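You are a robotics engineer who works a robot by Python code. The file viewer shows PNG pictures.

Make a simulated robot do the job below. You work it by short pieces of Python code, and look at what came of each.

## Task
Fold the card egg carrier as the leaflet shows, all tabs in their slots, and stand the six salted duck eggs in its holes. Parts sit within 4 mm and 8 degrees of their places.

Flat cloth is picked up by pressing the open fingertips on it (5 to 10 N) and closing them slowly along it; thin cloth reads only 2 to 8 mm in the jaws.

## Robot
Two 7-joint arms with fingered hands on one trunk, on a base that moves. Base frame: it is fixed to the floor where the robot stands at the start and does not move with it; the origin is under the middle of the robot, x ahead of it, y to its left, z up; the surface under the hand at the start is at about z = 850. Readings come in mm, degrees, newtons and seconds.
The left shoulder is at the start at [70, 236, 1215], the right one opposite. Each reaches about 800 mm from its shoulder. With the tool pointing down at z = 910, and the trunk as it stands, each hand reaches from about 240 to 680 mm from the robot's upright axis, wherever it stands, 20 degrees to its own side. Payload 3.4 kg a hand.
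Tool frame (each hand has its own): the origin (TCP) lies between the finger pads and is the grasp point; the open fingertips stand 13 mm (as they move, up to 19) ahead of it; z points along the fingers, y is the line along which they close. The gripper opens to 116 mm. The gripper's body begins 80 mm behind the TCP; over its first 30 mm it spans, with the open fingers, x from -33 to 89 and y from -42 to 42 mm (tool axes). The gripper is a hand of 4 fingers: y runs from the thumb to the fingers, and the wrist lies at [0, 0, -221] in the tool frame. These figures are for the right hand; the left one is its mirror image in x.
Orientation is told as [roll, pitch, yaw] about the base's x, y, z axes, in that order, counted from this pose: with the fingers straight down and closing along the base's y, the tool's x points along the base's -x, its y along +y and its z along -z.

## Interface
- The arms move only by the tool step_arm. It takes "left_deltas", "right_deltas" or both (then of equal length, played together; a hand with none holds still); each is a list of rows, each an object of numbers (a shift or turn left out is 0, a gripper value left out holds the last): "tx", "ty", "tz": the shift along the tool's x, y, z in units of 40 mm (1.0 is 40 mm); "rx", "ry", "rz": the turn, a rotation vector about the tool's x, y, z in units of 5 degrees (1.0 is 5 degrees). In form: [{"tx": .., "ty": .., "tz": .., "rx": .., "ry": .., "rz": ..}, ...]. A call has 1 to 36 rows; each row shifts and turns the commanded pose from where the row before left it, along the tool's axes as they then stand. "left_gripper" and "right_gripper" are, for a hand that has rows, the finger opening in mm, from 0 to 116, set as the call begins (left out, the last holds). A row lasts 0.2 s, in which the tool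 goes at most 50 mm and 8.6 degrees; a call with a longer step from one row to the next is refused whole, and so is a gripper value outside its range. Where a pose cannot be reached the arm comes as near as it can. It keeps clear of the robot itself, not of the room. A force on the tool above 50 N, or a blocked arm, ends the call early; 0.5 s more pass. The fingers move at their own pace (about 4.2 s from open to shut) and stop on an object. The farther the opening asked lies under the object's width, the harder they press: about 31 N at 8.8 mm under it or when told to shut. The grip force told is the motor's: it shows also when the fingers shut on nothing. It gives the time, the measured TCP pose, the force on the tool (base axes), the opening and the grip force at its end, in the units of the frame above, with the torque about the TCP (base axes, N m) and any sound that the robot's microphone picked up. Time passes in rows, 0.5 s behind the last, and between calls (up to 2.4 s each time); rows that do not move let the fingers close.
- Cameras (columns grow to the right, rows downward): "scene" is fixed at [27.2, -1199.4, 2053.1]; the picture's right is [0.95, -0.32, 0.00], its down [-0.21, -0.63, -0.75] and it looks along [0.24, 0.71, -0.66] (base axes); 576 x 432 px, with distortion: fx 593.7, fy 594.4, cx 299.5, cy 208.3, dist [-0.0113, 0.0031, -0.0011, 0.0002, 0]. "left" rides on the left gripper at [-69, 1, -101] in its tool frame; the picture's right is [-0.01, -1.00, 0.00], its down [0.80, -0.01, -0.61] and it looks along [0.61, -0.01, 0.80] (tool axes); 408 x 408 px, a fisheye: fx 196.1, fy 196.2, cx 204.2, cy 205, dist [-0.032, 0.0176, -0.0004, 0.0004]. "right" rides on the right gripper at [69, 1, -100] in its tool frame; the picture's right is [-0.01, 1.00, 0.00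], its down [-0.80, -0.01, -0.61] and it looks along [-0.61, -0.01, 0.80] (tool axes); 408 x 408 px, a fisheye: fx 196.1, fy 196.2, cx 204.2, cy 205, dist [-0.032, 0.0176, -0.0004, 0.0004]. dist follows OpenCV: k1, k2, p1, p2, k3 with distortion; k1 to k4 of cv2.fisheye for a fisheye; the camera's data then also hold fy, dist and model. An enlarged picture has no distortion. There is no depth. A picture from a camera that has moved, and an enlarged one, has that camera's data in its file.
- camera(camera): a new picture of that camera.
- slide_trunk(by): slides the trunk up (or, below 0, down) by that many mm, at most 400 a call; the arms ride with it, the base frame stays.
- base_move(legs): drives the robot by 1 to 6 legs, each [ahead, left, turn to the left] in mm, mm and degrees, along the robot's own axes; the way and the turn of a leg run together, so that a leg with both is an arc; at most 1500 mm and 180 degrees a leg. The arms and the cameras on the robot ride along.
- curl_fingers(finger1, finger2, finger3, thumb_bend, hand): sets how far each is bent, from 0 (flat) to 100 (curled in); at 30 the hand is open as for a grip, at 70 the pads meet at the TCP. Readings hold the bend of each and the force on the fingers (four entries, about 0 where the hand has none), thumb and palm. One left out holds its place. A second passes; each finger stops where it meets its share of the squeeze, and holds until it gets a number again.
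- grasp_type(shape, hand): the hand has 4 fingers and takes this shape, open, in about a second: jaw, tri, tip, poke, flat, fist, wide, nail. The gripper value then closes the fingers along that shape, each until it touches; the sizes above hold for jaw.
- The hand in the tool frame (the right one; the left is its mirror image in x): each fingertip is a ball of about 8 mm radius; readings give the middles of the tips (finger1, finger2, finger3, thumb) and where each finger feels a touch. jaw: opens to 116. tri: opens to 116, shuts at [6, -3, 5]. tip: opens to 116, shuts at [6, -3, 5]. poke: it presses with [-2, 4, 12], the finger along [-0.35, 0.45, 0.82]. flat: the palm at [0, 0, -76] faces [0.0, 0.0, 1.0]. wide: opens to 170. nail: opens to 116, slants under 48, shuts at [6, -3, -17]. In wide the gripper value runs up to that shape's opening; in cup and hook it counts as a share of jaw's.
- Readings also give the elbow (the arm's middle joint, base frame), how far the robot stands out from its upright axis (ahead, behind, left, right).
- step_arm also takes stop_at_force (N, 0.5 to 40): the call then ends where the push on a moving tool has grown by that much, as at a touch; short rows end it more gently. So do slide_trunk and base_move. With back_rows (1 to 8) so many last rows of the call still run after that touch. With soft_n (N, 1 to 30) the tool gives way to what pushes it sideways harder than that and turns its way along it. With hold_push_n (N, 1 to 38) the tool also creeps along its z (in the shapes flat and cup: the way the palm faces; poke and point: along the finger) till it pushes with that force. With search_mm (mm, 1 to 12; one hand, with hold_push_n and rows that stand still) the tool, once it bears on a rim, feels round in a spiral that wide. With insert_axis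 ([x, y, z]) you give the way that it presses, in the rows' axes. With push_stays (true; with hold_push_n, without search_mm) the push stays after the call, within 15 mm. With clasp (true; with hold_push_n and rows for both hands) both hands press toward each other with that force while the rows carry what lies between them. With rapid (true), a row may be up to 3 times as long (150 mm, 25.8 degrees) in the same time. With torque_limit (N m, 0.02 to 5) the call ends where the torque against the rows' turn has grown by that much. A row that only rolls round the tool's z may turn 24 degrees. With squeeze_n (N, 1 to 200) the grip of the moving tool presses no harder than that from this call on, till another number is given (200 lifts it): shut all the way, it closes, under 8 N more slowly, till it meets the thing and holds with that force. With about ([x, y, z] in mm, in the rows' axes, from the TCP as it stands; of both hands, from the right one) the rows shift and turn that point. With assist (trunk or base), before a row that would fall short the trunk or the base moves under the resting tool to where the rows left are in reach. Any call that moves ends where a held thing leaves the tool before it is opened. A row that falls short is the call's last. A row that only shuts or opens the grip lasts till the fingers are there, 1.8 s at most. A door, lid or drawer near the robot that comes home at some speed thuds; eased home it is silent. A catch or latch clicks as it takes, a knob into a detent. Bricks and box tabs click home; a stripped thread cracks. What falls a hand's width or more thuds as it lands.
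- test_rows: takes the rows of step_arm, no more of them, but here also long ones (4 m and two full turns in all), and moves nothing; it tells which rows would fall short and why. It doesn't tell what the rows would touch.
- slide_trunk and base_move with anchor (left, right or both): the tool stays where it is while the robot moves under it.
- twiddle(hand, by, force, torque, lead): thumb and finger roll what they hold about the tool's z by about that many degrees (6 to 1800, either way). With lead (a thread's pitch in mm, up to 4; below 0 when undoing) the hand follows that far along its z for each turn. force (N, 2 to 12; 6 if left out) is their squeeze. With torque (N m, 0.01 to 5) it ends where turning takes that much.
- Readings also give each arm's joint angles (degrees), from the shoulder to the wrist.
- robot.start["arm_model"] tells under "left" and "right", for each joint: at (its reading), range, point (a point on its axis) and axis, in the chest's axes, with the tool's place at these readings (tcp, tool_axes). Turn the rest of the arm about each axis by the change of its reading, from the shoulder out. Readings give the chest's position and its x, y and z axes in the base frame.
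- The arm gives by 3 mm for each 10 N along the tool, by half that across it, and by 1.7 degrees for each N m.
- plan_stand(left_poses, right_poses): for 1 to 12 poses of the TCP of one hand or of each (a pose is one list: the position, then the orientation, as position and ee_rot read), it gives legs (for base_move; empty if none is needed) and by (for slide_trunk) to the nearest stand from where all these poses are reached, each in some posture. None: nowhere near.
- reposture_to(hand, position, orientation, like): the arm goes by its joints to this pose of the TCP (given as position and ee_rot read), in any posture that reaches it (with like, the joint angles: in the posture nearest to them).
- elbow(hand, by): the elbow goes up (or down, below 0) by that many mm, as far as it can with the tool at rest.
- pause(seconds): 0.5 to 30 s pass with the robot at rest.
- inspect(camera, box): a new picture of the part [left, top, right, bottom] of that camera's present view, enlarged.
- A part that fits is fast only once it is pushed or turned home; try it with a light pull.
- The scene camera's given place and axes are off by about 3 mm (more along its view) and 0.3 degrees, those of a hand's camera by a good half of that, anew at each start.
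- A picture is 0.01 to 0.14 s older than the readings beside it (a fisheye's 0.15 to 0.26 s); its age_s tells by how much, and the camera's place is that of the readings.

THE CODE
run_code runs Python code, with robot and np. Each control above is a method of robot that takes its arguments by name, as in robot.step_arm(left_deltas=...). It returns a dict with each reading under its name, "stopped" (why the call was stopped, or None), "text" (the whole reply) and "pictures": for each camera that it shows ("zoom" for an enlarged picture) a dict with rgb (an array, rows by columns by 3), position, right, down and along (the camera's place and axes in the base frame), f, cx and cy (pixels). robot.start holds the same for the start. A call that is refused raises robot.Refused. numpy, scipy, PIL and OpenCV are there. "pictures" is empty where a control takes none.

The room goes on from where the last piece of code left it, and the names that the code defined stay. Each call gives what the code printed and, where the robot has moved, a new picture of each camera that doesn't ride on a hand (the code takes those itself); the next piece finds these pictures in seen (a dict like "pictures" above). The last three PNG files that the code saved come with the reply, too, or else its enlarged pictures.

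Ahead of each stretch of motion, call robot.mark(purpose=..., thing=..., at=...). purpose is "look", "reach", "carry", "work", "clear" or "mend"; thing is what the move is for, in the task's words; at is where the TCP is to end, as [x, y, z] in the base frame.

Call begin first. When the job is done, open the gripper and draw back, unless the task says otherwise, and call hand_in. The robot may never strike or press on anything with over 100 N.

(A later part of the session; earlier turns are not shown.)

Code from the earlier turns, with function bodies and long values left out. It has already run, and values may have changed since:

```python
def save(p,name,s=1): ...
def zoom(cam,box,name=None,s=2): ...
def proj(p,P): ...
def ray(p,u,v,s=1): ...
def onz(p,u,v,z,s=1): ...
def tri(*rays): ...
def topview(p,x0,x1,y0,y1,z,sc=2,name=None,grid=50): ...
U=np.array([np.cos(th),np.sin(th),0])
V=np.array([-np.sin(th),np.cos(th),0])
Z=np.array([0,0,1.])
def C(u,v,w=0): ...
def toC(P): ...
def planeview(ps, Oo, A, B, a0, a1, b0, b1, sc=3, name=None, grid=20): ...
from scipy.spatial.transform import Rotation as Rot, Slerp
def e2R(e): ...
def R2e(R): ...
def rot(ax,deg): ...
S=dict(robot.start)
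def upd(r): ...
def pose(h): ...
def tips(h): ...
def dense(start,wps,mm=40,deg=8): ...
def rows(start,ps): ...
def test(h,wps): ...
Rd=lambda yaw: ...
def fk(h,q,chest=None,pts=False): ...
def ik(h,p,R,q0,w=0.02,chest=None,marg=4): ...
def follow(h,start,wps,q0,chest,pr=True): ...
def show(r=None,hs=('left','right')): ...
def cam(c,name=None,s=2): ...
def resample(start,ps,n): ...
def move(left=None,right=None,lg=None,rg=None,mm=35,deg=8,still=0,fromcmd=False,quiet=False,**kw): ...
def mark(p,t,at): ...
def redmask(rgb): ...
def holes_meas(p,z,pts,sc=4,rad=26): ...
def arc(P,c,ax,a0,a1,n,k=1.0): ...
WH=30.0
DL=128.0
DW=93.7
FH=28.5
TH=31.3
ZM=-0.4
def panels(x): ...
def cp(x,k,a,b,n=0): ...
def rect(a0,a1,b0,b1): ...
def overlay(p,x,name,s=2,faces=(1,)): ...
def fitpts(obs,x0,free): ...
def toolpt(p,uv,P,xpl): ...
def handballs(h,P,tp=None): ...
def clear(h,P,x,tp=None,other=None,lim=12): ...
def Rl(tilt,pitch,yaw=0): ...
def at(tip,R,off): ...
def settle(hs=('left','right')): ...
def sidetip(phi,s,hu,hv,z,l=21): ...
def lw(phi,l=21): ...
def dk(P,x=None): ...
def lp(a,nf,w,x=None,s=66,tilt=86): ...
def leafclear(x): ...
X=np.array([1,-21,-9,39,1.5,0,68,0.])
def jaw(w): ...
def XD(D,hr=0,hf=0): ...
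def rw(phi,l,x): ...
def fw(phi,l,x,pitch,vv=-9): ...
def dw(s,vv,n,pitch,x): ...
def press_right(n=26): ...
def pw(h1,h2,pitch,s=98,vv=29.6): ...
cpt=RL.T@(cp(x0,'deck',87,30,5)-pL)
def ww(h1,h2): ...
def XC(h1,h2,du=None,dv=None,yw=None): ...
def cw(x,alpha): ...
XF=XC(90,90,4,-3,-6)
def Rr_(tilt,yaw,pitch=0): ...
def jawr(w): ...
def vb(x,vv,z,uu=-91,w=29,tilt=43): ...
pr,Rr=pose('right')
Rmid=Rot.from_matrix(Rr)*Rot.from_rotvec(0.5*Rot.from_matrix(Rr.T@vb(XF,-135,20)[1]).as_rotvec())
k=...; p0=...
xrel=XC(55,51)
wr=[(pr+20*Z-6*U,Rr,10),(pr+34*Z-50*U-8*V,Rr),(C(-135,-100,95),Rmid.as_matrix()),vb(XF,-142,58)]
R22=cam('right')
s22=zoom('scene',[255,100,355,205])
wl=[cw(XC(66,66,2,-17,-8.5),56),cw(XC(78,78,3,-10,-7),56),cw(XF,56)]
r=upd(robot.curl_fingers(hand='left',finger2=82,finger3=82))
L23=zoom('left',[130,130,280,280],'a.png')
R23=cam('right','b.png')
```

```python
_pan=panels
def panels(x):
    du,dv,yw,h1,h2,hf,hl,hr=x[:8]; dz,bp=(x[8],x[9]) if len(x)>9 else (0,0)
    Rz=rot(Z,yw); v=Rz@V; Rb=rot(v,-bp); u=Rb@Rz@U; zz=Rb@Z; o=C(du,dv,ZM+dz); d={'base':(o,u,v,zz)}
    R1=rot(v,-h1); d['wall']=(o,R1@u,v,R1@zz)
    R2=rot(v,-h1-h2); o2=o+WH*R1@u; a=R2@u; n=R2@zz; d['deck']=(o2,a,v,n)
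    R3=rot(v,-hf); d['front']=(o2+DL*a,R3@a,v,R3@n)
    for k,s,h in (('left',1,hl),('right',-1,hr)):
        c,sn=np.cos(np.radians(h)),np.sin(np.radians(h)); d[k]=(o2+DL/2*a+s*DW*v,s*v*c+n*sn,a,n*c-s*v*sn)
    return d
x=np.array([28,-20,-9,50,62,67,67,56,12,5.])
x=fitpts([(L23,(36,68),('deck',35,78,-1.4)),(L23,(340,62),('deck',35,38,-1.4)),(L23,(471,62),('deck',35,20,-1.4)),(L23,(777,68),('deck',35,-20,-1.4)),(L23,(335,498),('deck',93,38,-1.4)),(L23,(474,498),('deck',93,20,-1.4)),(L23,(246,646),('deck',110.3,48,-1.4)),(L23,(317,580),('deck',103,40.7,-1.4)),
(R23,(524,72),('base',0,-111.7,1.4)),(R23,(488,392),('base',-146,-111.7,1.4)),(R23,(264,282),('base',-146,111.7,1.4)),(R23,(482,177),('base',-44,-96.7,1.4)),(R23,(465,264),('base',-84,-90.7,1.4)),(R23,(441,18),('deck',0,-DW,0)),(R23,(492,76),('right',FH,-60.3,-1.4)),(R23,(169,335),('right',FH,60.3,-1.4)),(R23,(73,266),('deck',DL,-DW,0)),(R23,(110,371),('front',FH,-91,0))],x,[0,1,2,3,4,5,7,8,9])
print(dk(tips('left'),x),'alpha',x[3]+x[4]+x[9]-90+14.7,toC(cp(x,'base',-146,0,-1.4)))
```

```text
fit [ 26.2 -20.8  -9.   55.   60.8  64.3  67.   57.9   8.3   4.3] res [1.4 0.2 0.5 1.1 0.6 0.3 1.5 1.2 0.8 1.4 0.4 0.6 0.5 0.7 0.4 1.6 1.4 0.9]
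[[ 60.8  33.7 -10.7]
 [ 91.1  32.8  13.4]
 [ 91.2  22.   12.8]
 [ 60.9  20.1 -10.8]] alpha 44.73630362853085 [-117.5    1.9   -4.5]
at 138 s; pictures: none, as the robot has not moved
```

```python
def XC(h1,h2,du,dv,yw,hf=65,hl=67,hr=57): return np.array([du,dv,yw,h1,h2,hf,hl,hr,0,0.])
rt=np.array([-19,-2.1,4.85])
def cw(x,alpha=43,dn=0): return at(cp(x,'deck',61,27,-9.4-dn),Rl(0,x[3]+x[4]-90-alpha,x[2]),rt)
XF=XC(90,90,30,10,-6)
wl=[cw(XC(58,62,26,-8,-8)),cw(XC(64,68,26,6,-6.5)),cw(XC(72,74,27,10,-6)),cw(XC(80,81,28,10,-6)),cw(XC(87,87,30,10,-6))]
mark('work','card egg carrier (close the deck)',cw(XF)[0])
r=move(left=wl,right=[vb(XF,-158,45,-105)],mm=9,deg=4,still=2); settle()
x=XC(87,87,30,10,-6)
L24=cam('left'); R24=cam('right'); s24=zoom('scene',[255,100,355,205])
overlay(L24,x,'a.png'); overlay(R24,x,'b.png'); overlay(s24,x+np.array([2.4,4.7,0,0,0,0,0,0,0,0]),'c.png')
```

```text
stopped: stopped in row 20 (left hand): the held thing left the tool; the commanded pose is now the measured one t 143.0
{'left_mean force': [0.03, 0.97, 3.17], 'left_touch': [[-16.3, 3.2, 10.7], [26.3, 30.9, -27.0], None, None], 'right_mean force': [0.24, 0.09, -0.12], "left joints allow a turn about the tool's z of": [220.0, -160.0], "right joints allow a turn about the tool's z of": [60.0, -300.0], 'stopped in row 20 (left hand)': 'the held thing left the tool; the commanded pose is now the measured one'}
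left C [-38.2  48.1  35. ] rot [-0.3, -41.6, 18.2] F(uvz) [0.2 0.  1.2] M [0.06, -0.12, 0.01] w 0.0 gf 3.3 ff [6.7, 0.4, 0.2, 0.0, 0.0, 0.0]
right C [ -90.7 -122.5   63.9] rot [-43.5, 0.1, -162.3] F(uvz) [0.  0.  1.3] M [0.0, -0.02, 0.0] w 29.0 gf 0.1 ff [0.0, 0.0, 0.1, 0.0, 0.0, 0.0]
at 143 s; pictures: scene, a.png, b.png, c.png
```

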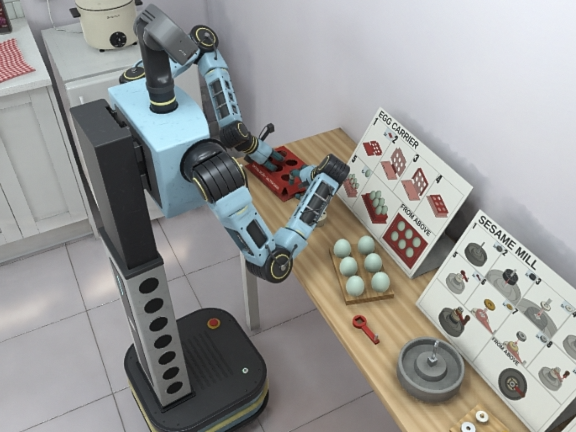

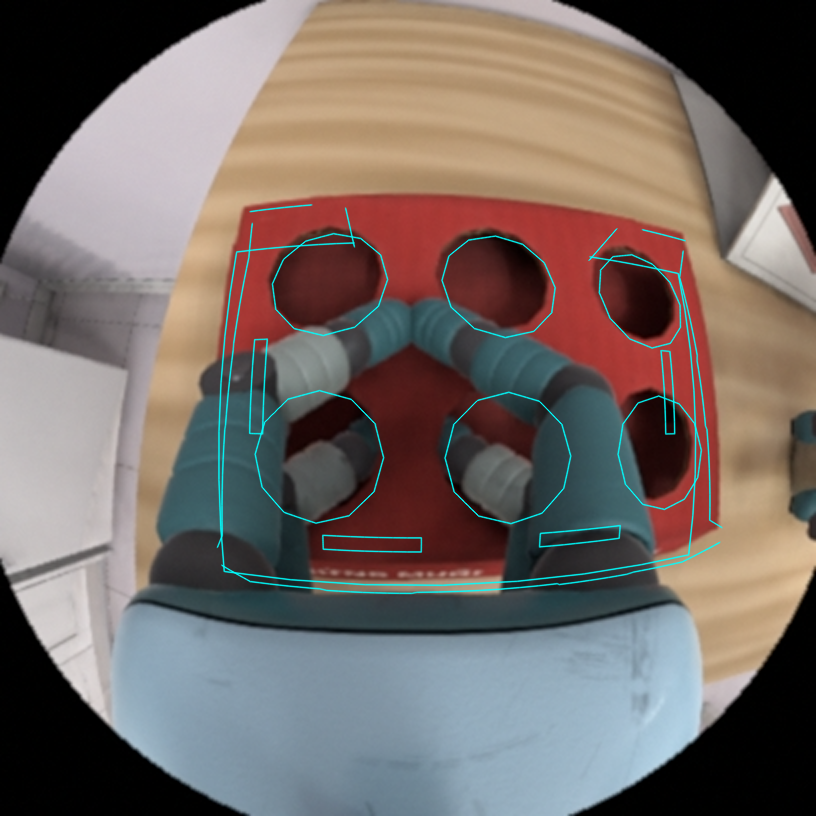

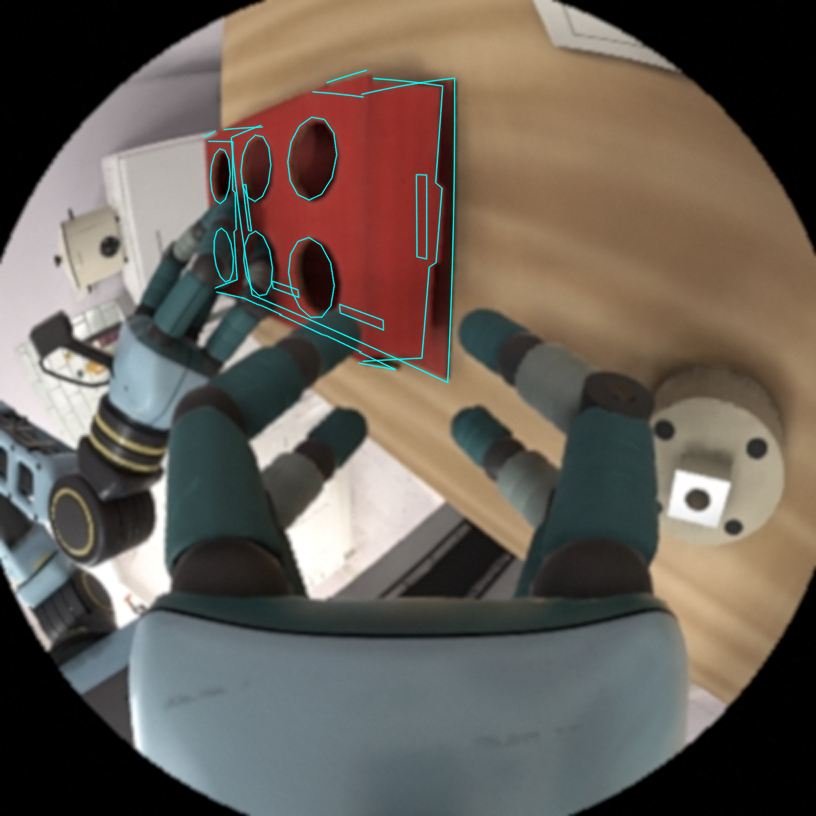

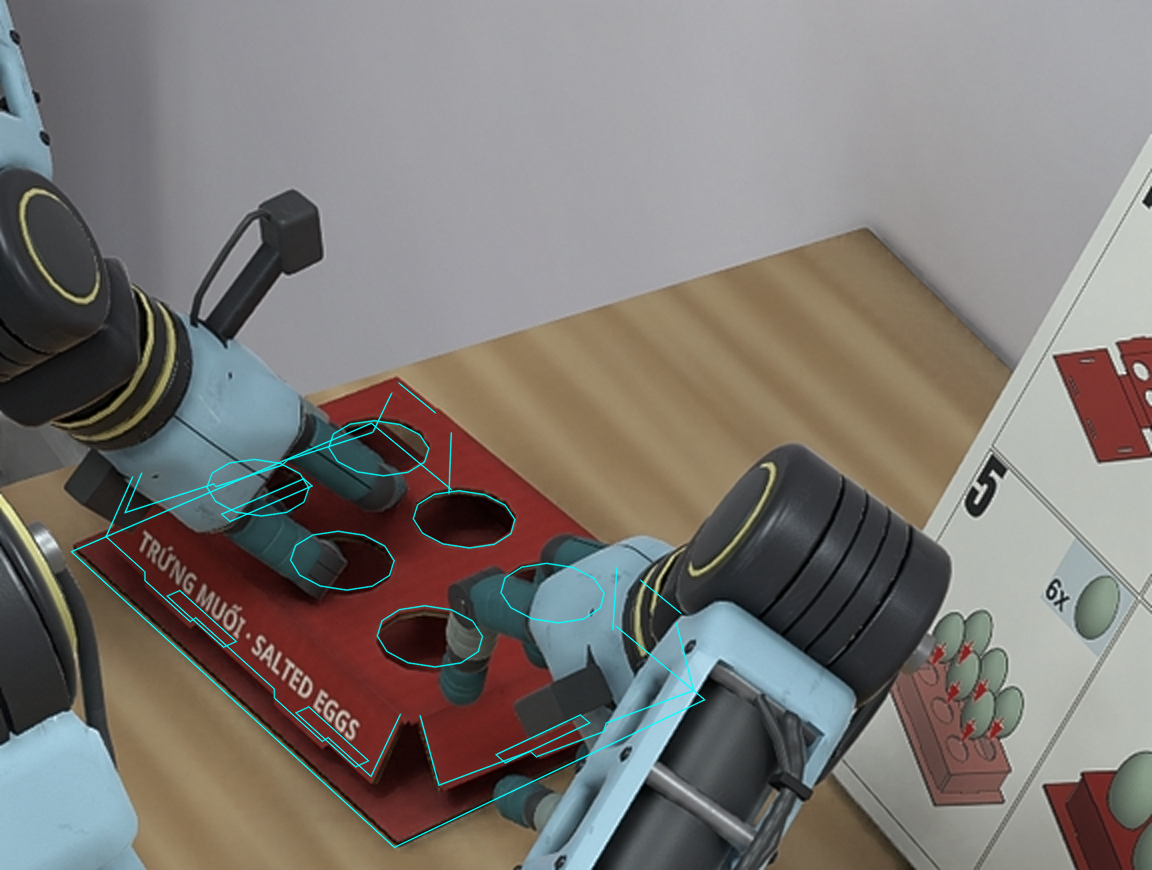

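```python
R25=zoom('right',[130,25,270,200],'a.png'); s25=zoom('scene',[240,155,315,210],'b.png'); L25=zoom('left',[110,80,380,300],'c.png')
print(toC(tips('right')),toC(tips('left')))
```

```text
[[ -72.1 -137.6   44.2]
 [-109.8 -132.2   45.8]
 [-107.  -100.6   77.1]
 [ -68.1 -104.2   76. ]] [[-20.8  50.6  41.6]
 [-52.7  53.   19.6]
 [-53.8  42.3  20.2]
 [-22.4  37.1  41.7]]
at 143 s; pictures: a.png, b.png, c.png
```

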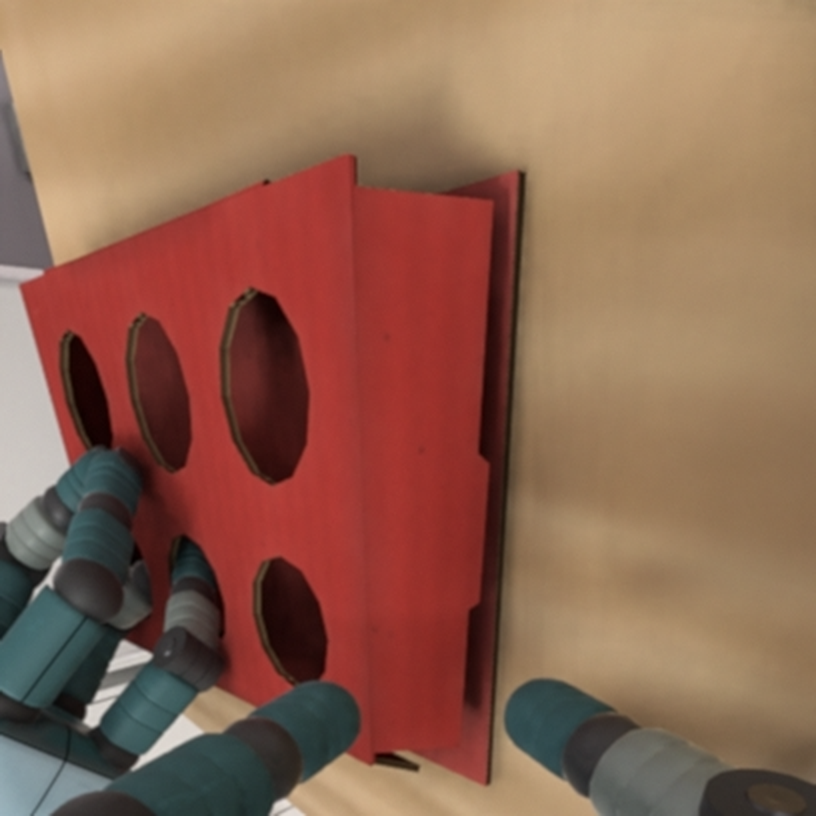

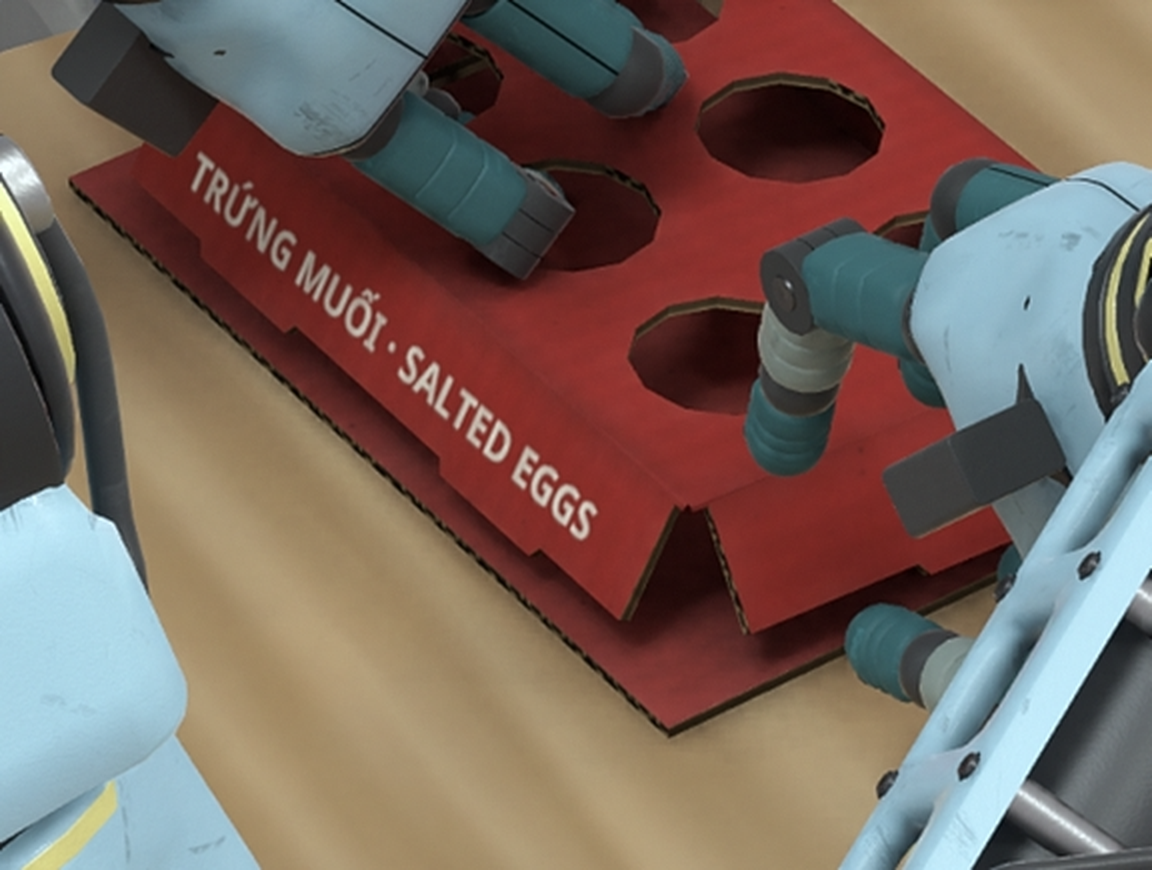

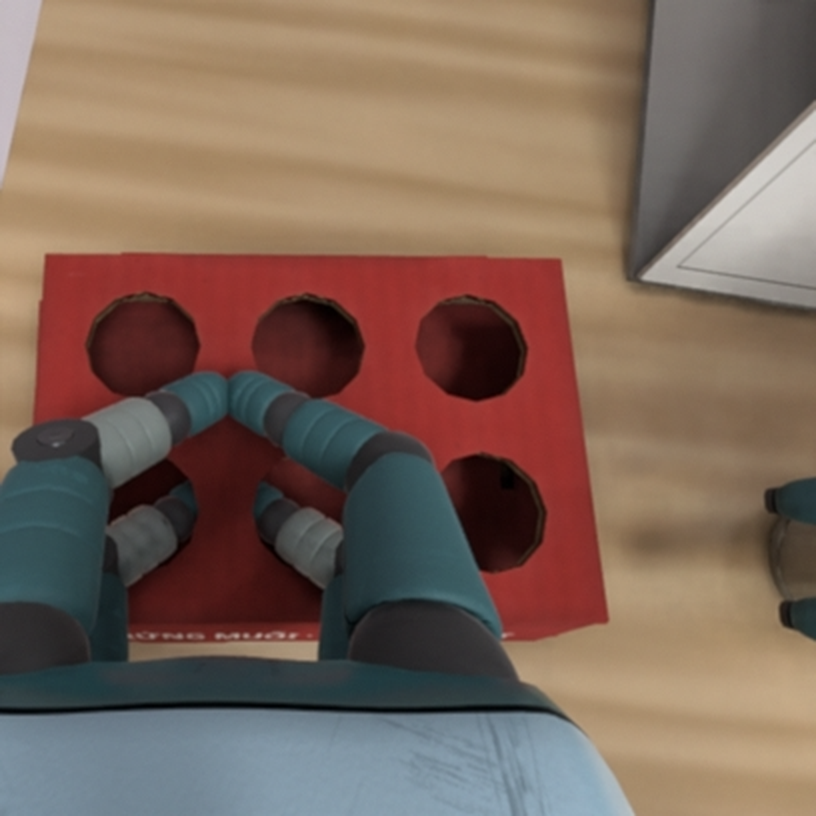

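```python
x=XC(87,89,30,10,-6)
xr=fitpts([(R25,(519,170),('base',0,-111.7,1.4)),(R25,(487,784),('base',-146,-111.7,1.4)),(R25,(491,199),('right',FH,-60.3,-1.4)),(R25,(460,749),('right',FH,60.3,-1.4)),(R25,(489,463),('right',TH,-16,-1.4)),(R25,(480,603),('right',TH,16,-1.4)),(R25,(355,156),('deck',1,-DW-1.4,1.4)),(R25,(20,285),('deck',1,DW+1.4,-1.4)),(R25,(372,764),('deck',DL,-DW-1,0)),(R25,(249,287),('deck',15,-58,-1.4)),(R25,(276,484),('deck',55,-58,-1.4)),(R25,(273,557),('deck',73,-58,-1.4)),(R25,(140,312),('deck',15,0,-1.4)),(R25,(419,768),('front',FH,-91,0))],x,[0,1,2,3,4,5,7])
xs=fitpts([(s25,(669,729),('base',-146,-111.7,1.4)),(s25,(69,179),('base',-146,111.7,1.4)),(s25,(751,634),('right',FH,60.3,-1.4)),(s25,(623,619),('front',FH,-91,-1.4)),(s25,(135,180),('front',FH,91,-1.4)),(s25,(690,506),('deck',DL,-DW,0)),(s25,(790,127),('deck',35,0,-1.4)),(s25,(628,357),('deck',110.3,-48,-1.4)),(s25,(930,575),('right',TH,16,-1.4))],x,[0,1,2,3,4,5,7])
xl=fitpts([(L25,(46,254),('deck',1,DW+1,-1.4)),(L25,(561,259),('deck',1,-DW-1,-1.4)),(L25,(608,622),('deck',DL,-DW-1,-1.4)),(L25,(84,346),('deck',35,78,-1.4)),(L25,(251,348),('deck',35,20,-1.4)),(L25,(529,349),('deck',35,-78,-1.4)),(L25,(548,512),('deck',93,-78,-1.4)),(L25,(253,512),('deck',93,20,-1.4))],xr,[0,1,2,4])
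```

```text
fit [30.5 10.5 -6.  90.4 86.1 65.  67.  56.2  0.   0. ] res [1.1 1.4 0.7 0.2 0.1 0.5 0.8 1.9 0.5 0.4 1.5 1.6 0.6 0.5]
fit [35.5 16.4 -5.9 89.4 87.2 65.6 67.  55.3  0.   0. ] res [0.6 0.5 0.2 0.4 0.4 0.3 0.3 0.4 0.4]
fit [34.8 11.2 -5.8 90.4 86.1 65.  67.  56.2  0.   0. ] res [1.  1.  0.5 0.9 0.6 0.8 0.6 0.3]
at 143 s; pictures: none, as the robot has not moved
```

```python
XR=xr.copy()
mark('work','card egg carrier (right tab into its slot)',vb(XR,-103,12)[0])
r=move(right=[vb(XR,-132,24),vb(XR,-122,17.5),vb(XR,-104.5,17.5)+(3,)],mm=8,still=2); settle()
def bk(P,x):
    o,A,B,N=panels(x)['base']; d=np.asarray(P)-o; return np.stack([d@A,d@B,d@N],-1)
print(bk(tips('right'),XR))
x=XR.copy(); x[7]=87
R26=zoom('right',[130,40,280,210]); overlay(R26,x,'a.png'); save(R26,'b.png',2); s26=zoom('scene',[265,170,315,210],'c.png')
```

```text
stopped: None t 146.2
{'left_mean force': [-0.47, 1.35, 2.98], 'left_touch': [[-15.9, 2.5, 10.8], [25.6, 31.6, -26.8], None, None], 'right_mean force': [0.44, -1.42, -0.4], 'right_touch': [[18.1, 17.8, 10.8], [-18.8, 20.4, 10.7], None, None], "right joints allow a turn about the tool's z of": [60.0, -300.0]}
left C [-37.8  48.2  35.3] rot [-0.2, -41.5, 18.2] F(uvz) [0.6 1.6 1.9] M [0.02, -0.08, 0.02] w 0.0 gf 4.2 ff [6.6, 0.5, 0.3, 0.0, 0.1, 0.0]
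right C [-71.2 -72.9  35.2] rot [-43.3, 0.1, -162.3] F(uvz) [-1.2 -1.1 -0.4] M [-0.04, 0.01, -0.02] w 29.5 gf 0.0 ff [0.4, 1.2, 0.1, 0.1, 0.0, 0.0]
[[ -73.  -106.4   16. ]
 [-110.6 -105.3   14.5]
 [-111.1  -73.2   47.9]
 [ -72.   -72.7   46.8]]
at 146 s; pictures: scene, a.png, b.png, c.png
```

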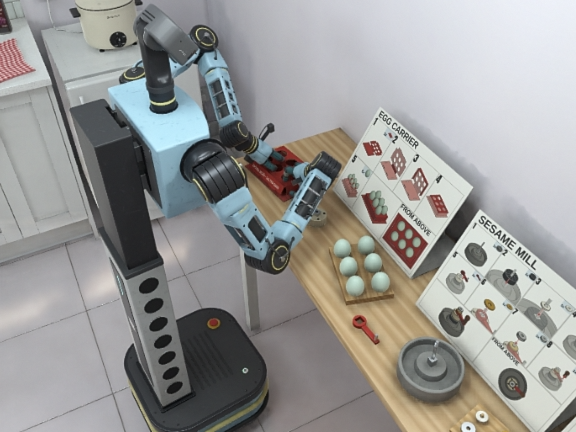

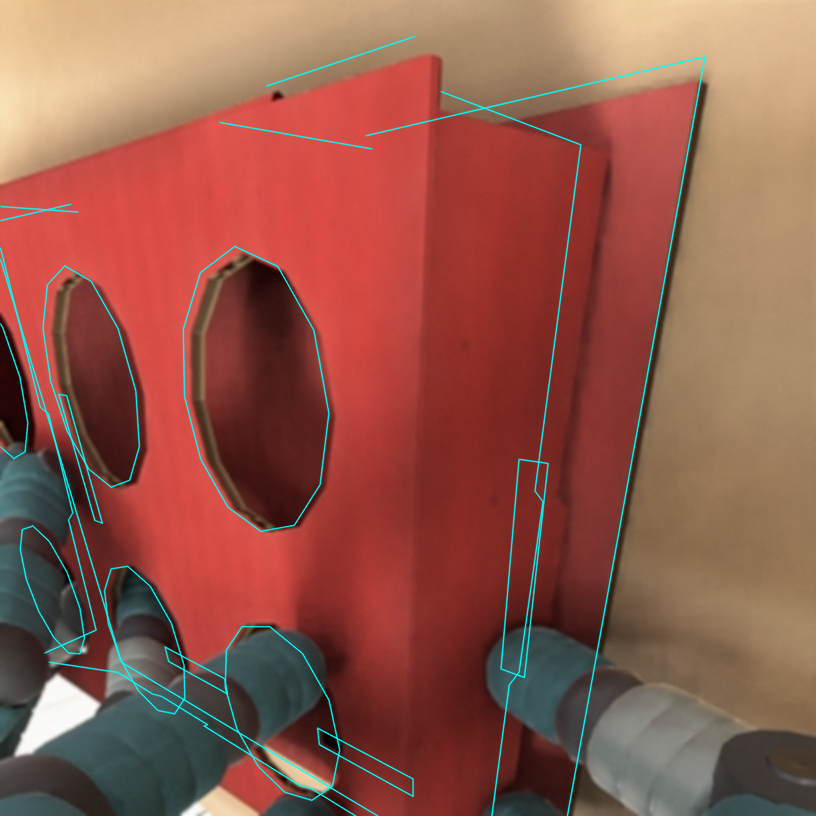

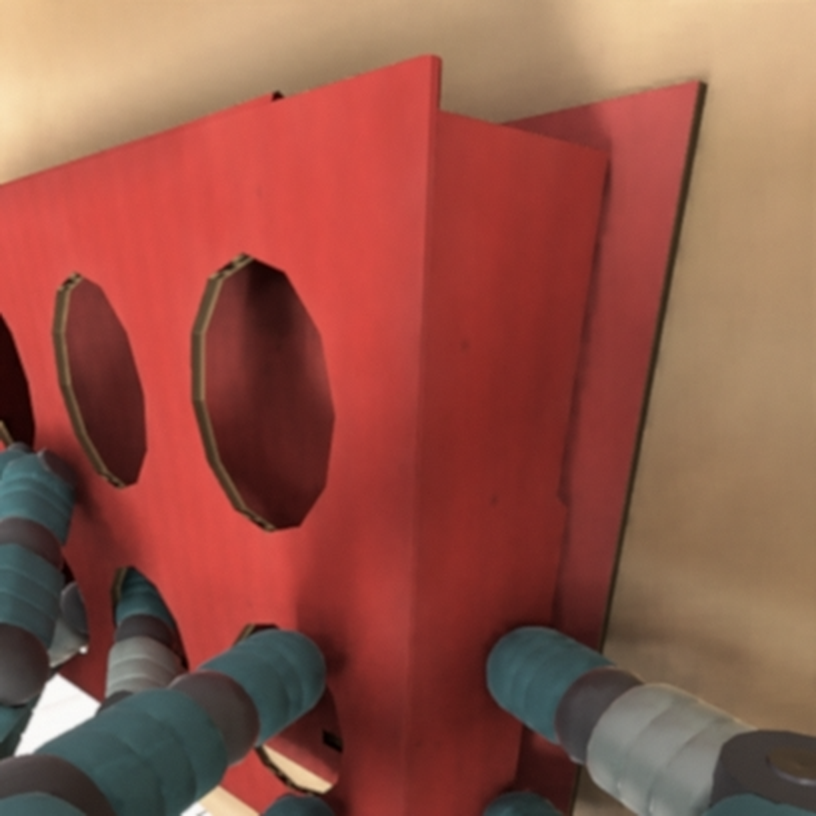

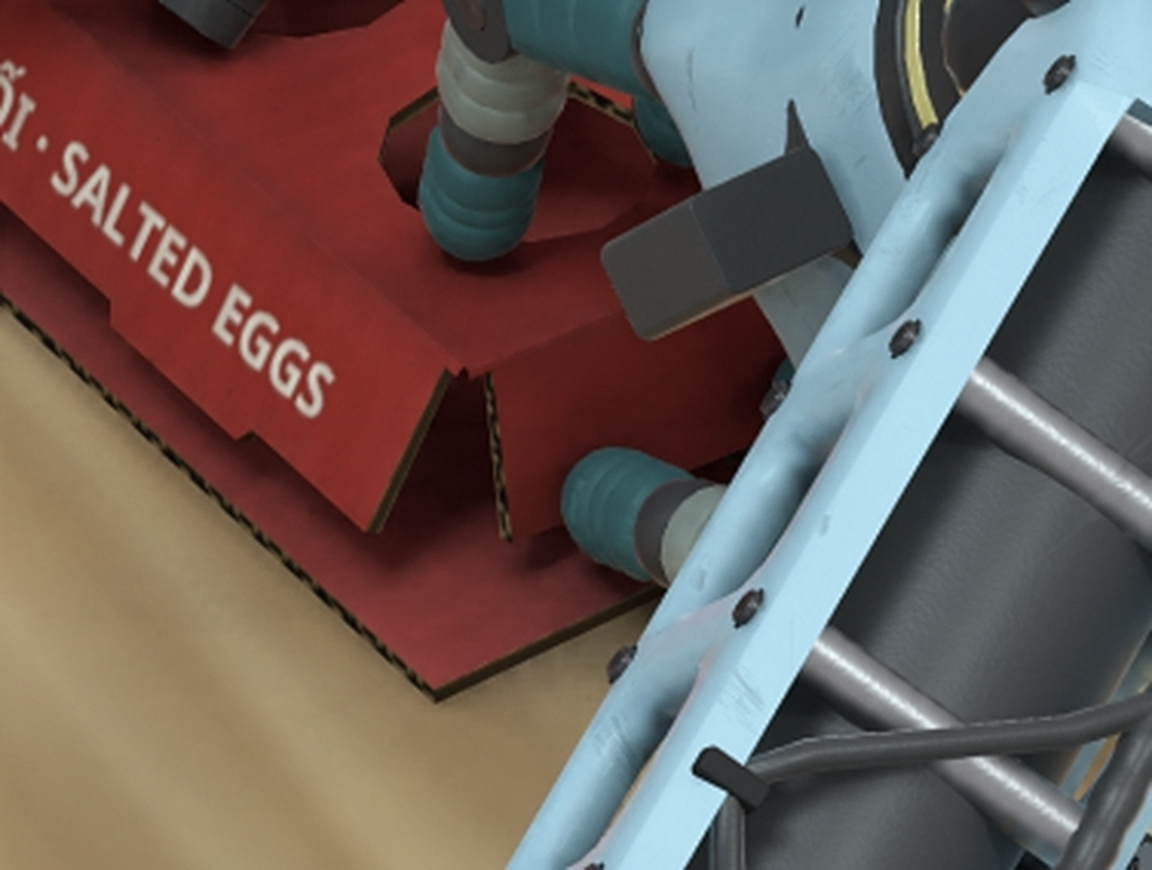

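```python
xr=fitpts([(R26,(699,80),('base',0,-111.7,1.4)),(R26,(608,154),('right',FH,-60.3,-1.4)),(R26,(566,507),('right',TH,-16,-1.4)),(R26,(558,493),('right',FH,-18,-1.4)),(R26,(441,58),('deck',1,-DW-1.4,1.4)),(R26,(441,110),('right',1.4,-60.3,-1.4)),(R26,(243,252),('deck',15,-58,-1.4)),(R26,(267,531),('deck',55,-58,-1.4)),(R26,(335,418),('deck',35,-78,-1.4)),(R26,(192,399),('deck',35,-38,-1.4)),(R26,(73,272),('deck',15,0,-1.4))],XR,[0,1,2,3,4,7,8])
print(bk(tips('right'),xr))
```

```text
fit [28.9 12.  -5.8 88.9 87.9 65.  67.  76.9 -2.1  0. ] res [0.2 0.7 0.1 0.4 1.  0.5 0.3 0.1 0.3 0.1 0.1]
[[ -71.6 -107.6   18.1]
 [-109.2 -106.3   16.6]
 [-109.6  -74.2   50. ]
 [ -70.5  -73.8   48.9]]
at 146 s; pictures: none, as the robot has not moved
```

```python
Vc=panels(XR)['base'][2]; Uc=panels(XR)['base'][1]
def nudge(left=None,right=None,**kw):
    a={}
    for h,d in (('left',left),('right',right)):
        if d is not None: p,R=pose(h); a[h]=[(p+d[0]*Uc+d[1]*Vc+d[2]*Z,R)]
    r=move(**a,**kw); settle(); return r
r=nudge(right=(0,3.8,-0.5),mm=1.3,still=1)
print(bk(tips('right'),xr))
R27=zoom('right',[130,40,280,210],'b.png'); zoom('right',[205,110,275,180],'a.png'); s26=zoom('scene',[265,170,315,210],'c.png')
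```

```text
stopped: None t 147.8
{'left_touch': [[-15.0, 3.5, 9.7], [25.1, 31.0, -27.5], None, None], 'right_touch': [[18.6, 18.7, 9.5], [-18.9, 17.7, 10.2], None, None], "right joints allow a turn about the tool's z of": [60.0, -300.0]}
left C [-37.8  48.4  35.4] rot [-0.2, -41.5, 18.2] F(uvz) [0.2 1.8 3.1] M [0.08, -0.09, -0.02] w 0.0 gf 3.9 ff [6.7, 0.6, 0.4, 0.0, 0.0, 0.0]
right C [-70.8 -69.1  36.9] rot [-43.3, 0.1, -162.3] F(uvz) [-0.3 -2.2  0.7] M [-0.04, -0.04, 0.01] w 28.6 gf 0.1 ff [0.9, 1.5, 0.1, 0.0, 0.0, 0.0]
[[ -71.2 -102.    20.2]
 [-108.3 -101.1   19.5]
 [-109.6  -69.4   52.3]
 [ -70.5  -69.1   51.3]]
at 148 s; pictures: scene, b.png, a.png, c.png
```

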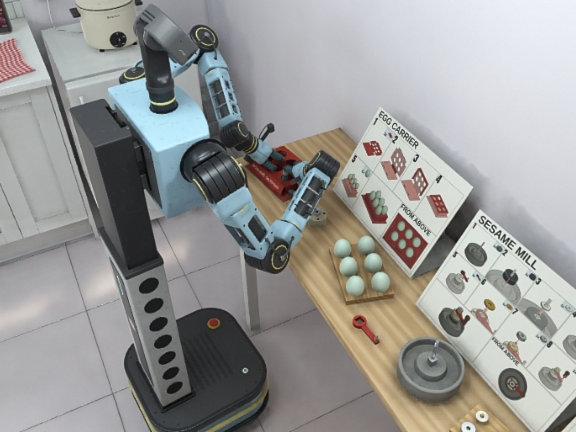

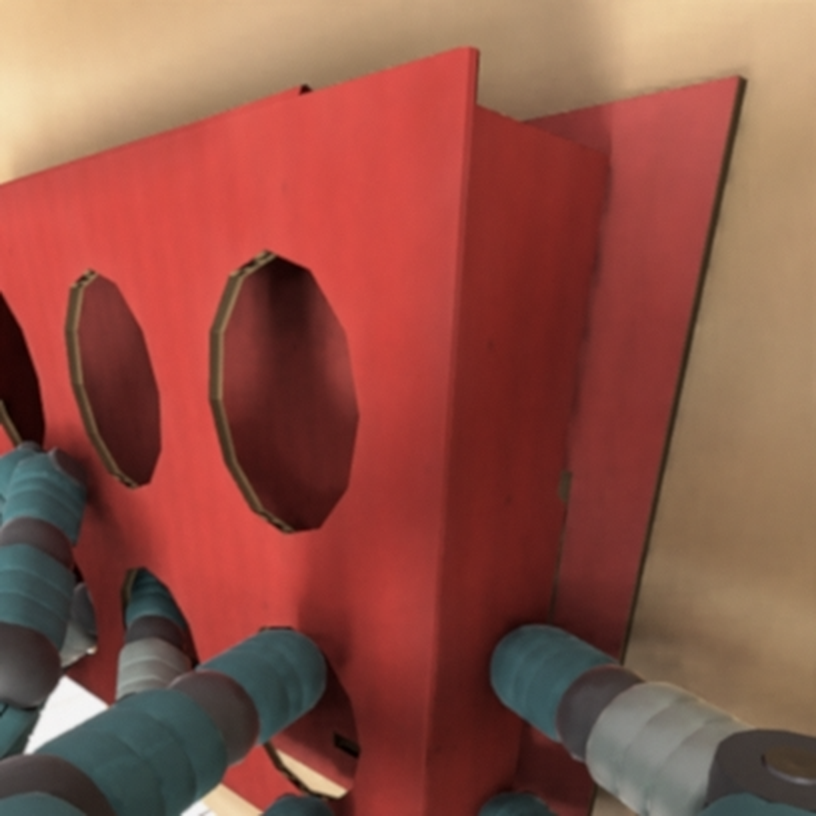

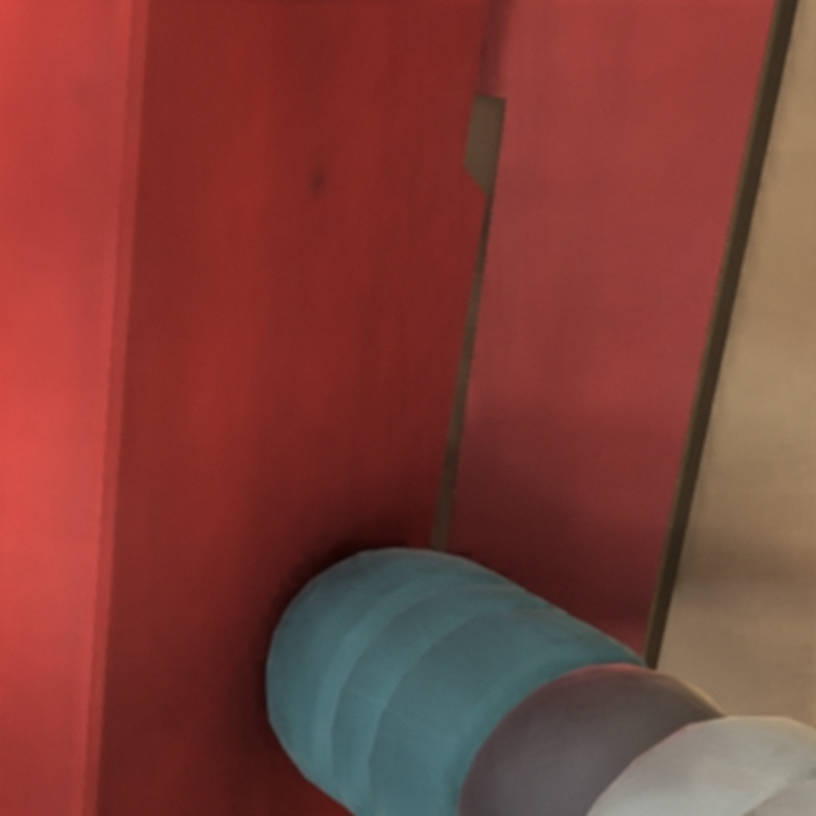

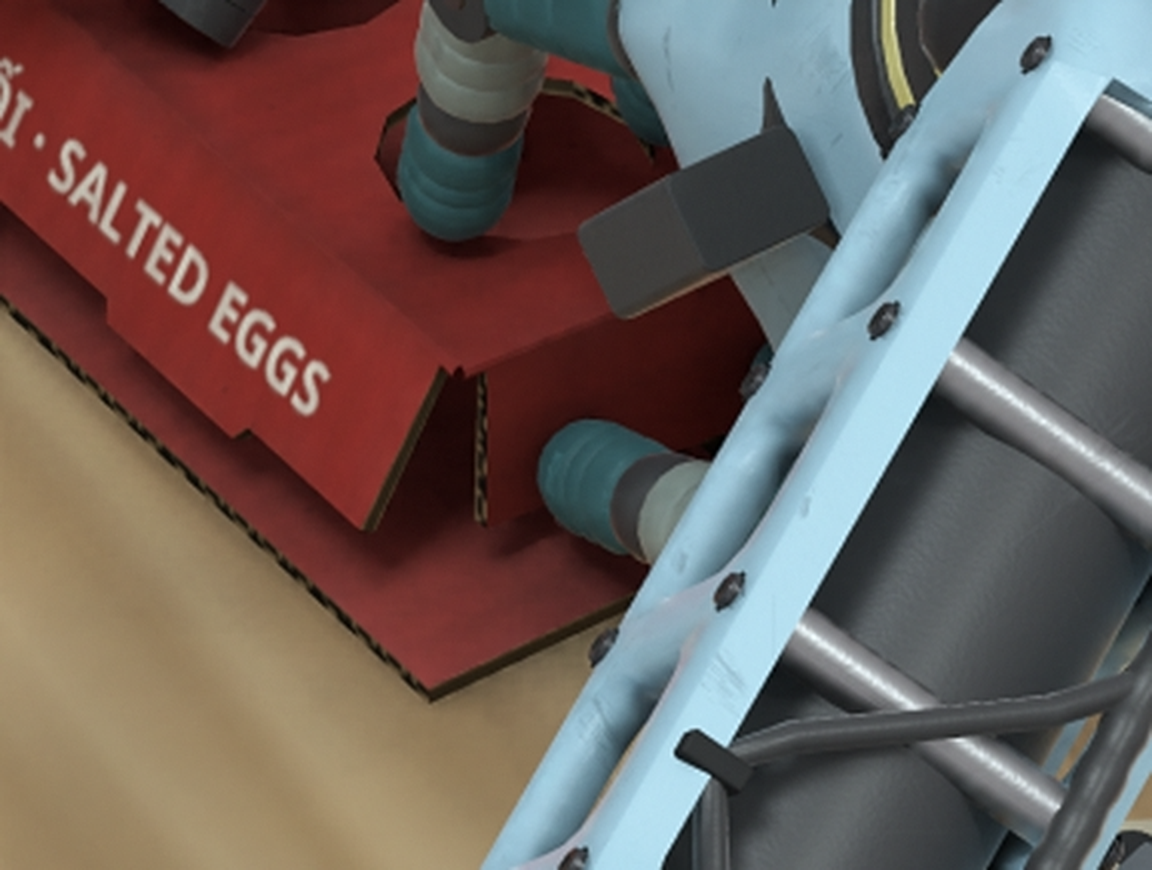

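```python
pL,RL=pose('left'); pr,Rr=pose('right'); h2=cp(xl,'deck',0,0,0); Rq=rot(Vc,-3.4)
r=move(left=[(h2+Rq@(pL-h2)-1.0*Z,Rq@RL)],right=[(pr-5.2*Z+0.8*Vc,Rr)],mm=1,still=2); settle(); print(r['text'][-500:])
print(bk(tips('right'),xr),bk(tips('left'),xl))
R27=zoom('right',[130,40,280,210],'b.png'); zoom('right',[205,110,275,180],'a.png'); s26=zoom('scene',[240,155,315,210],'c.png')
```

```text
stopped: None t 149.9
heard click
{'left_mean force': [0.15, 2.44, 8.63], 'left_touch': [[-15.0, 3.2, 11.0], [26.1, 31.4, -27.5], [26.3, -34.5, -28.1], None], 'right_mean force': [-0.16, -1.72, -0.42], 'right_touch': [[19.3, 17.3, 10.7], [-19.5, 16.9, 8.6], None, None], "left joints allow a turn about the tool's z of": [220.0, -140.0], "right joints allow a turn about the tool's z of": [60.0, -300.0], 'heard': 'click'}
left C [-38.2  47.9  30.9] rot [-0.3, -44.9, 18.1] F(uvz) [1.3 2.  8.1] M [0.07, -0.02, 0.02] w 0.0 gf 5.9 ff [8.9, 1.6, 1.2, 0.1, 0.1, 0.0]
right C [-70.3 -68.3  29.8] rot [-43.3, 0.1, -162.3] F(uvz) [-0.6 -1.3  0.7] M [0.01, -0.01, 0.01] w 29.0 gf 0.1 ff [0.7, 1.2, 0.0, 0.0, 0.1, 0.0]
-, -]
right_joint angles: [14.0, 10.9, -23.2, 103.3, 55.3, -90.3, 121.4]
right_elbow: [278.9, -172.9, 958.9]
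left joints allow a turn about the tool's z of: [220.0, -140.0]
right joints allow a turn about the tool's z of: [60.0, -300.0]
trunk travel left (down, up): [-722.0, 218.0]
robot x, y, heading: [52.5, 55.6, 14.7]
stands out: [519.0, 263.0, 431.0, 339.0]
chest position: [56.9, 56.7, 1215.3]
chest axes: [[0.9672, 0.2539, -0.0014], [-0.2539, 0.9672, 0.0], [0.0014, 0.0004, 1.0]]
heard: click
[[ -71.4 -103.4   15.6]
 [-109.2 -102.9   15.1]
 [-109.6  -71.4   45.8]
 [ -70.5  -71.2   44.8]] [[-59.9  34.4  39.9]
 [-90.5  33.6  16.1]
 [-90.6  22.8  16.6]
 [-60.1  20.8  39.9]]
at 150 s; pictures: scene, b.png, a.png, c.png
```

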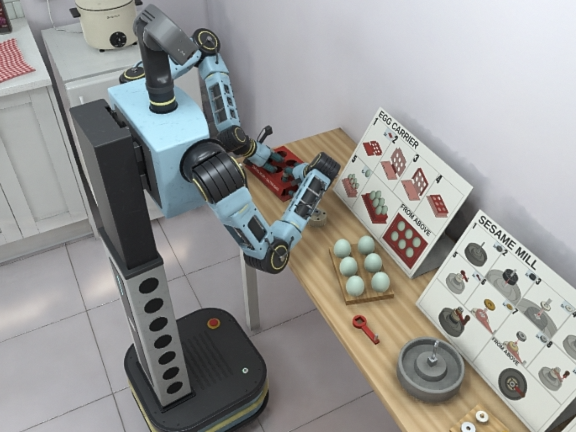

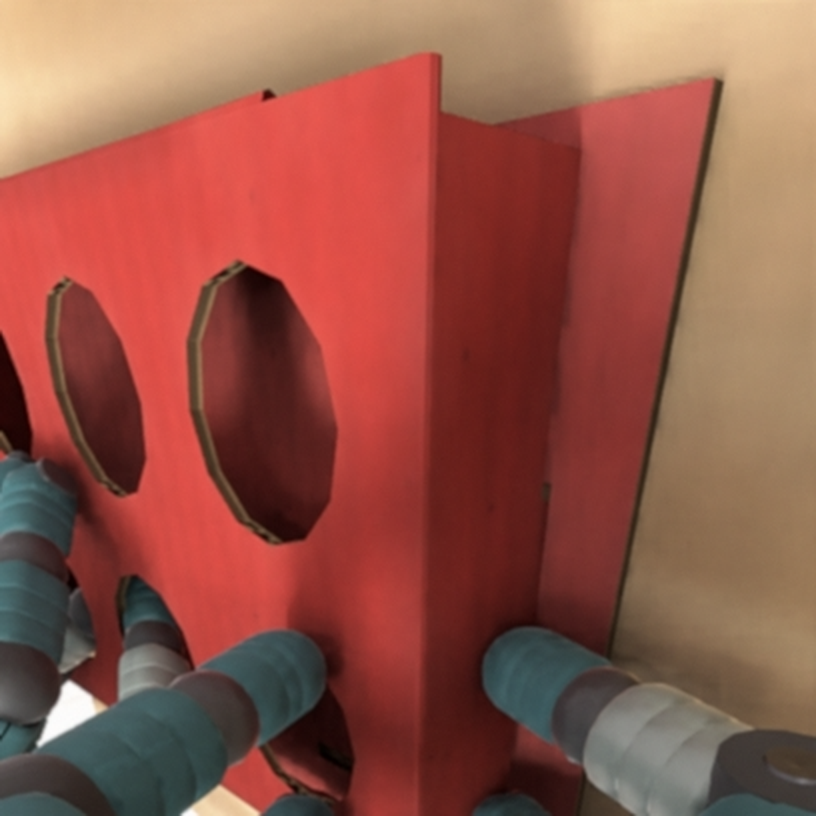

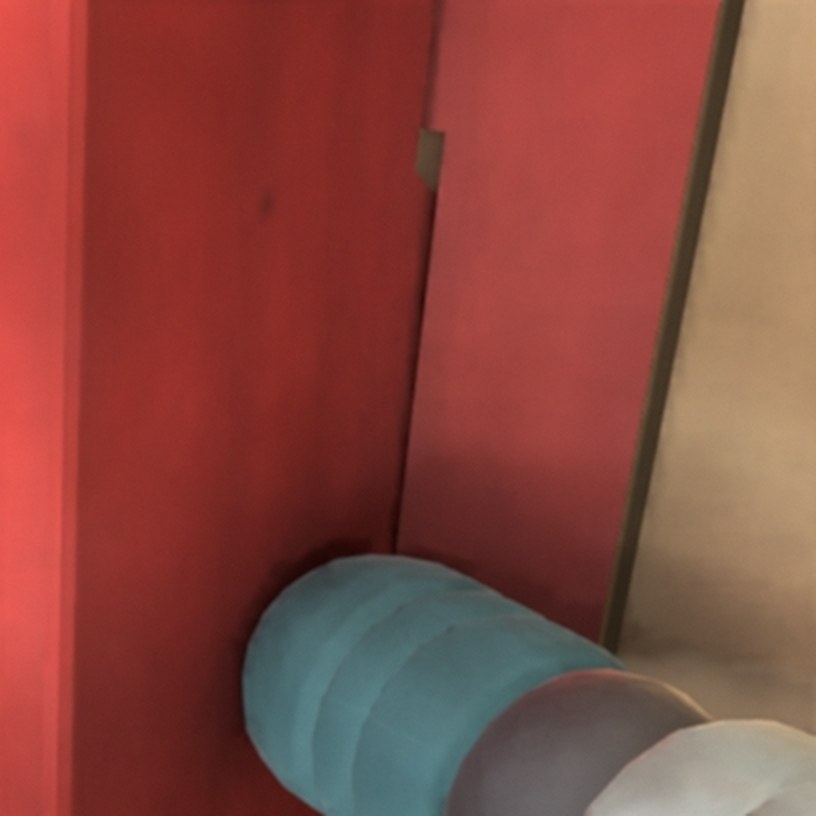

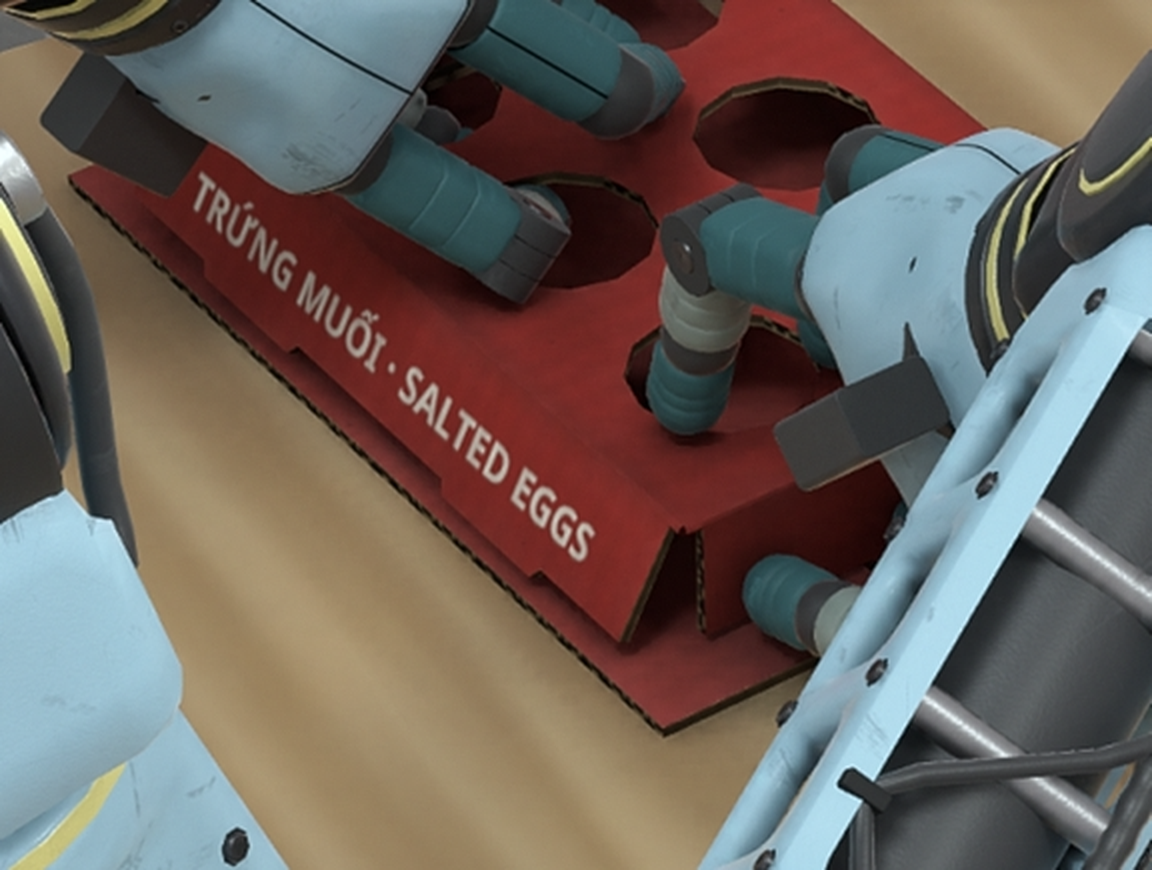

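```python
import inspect as _i
pl=cam('left','l.png'); pr=cam('right','r.png'); z=zoom('scene',[220,120,340,210],'z.png')
```

```text
at 150 s; pictures: l.png, r.png, z.png
```

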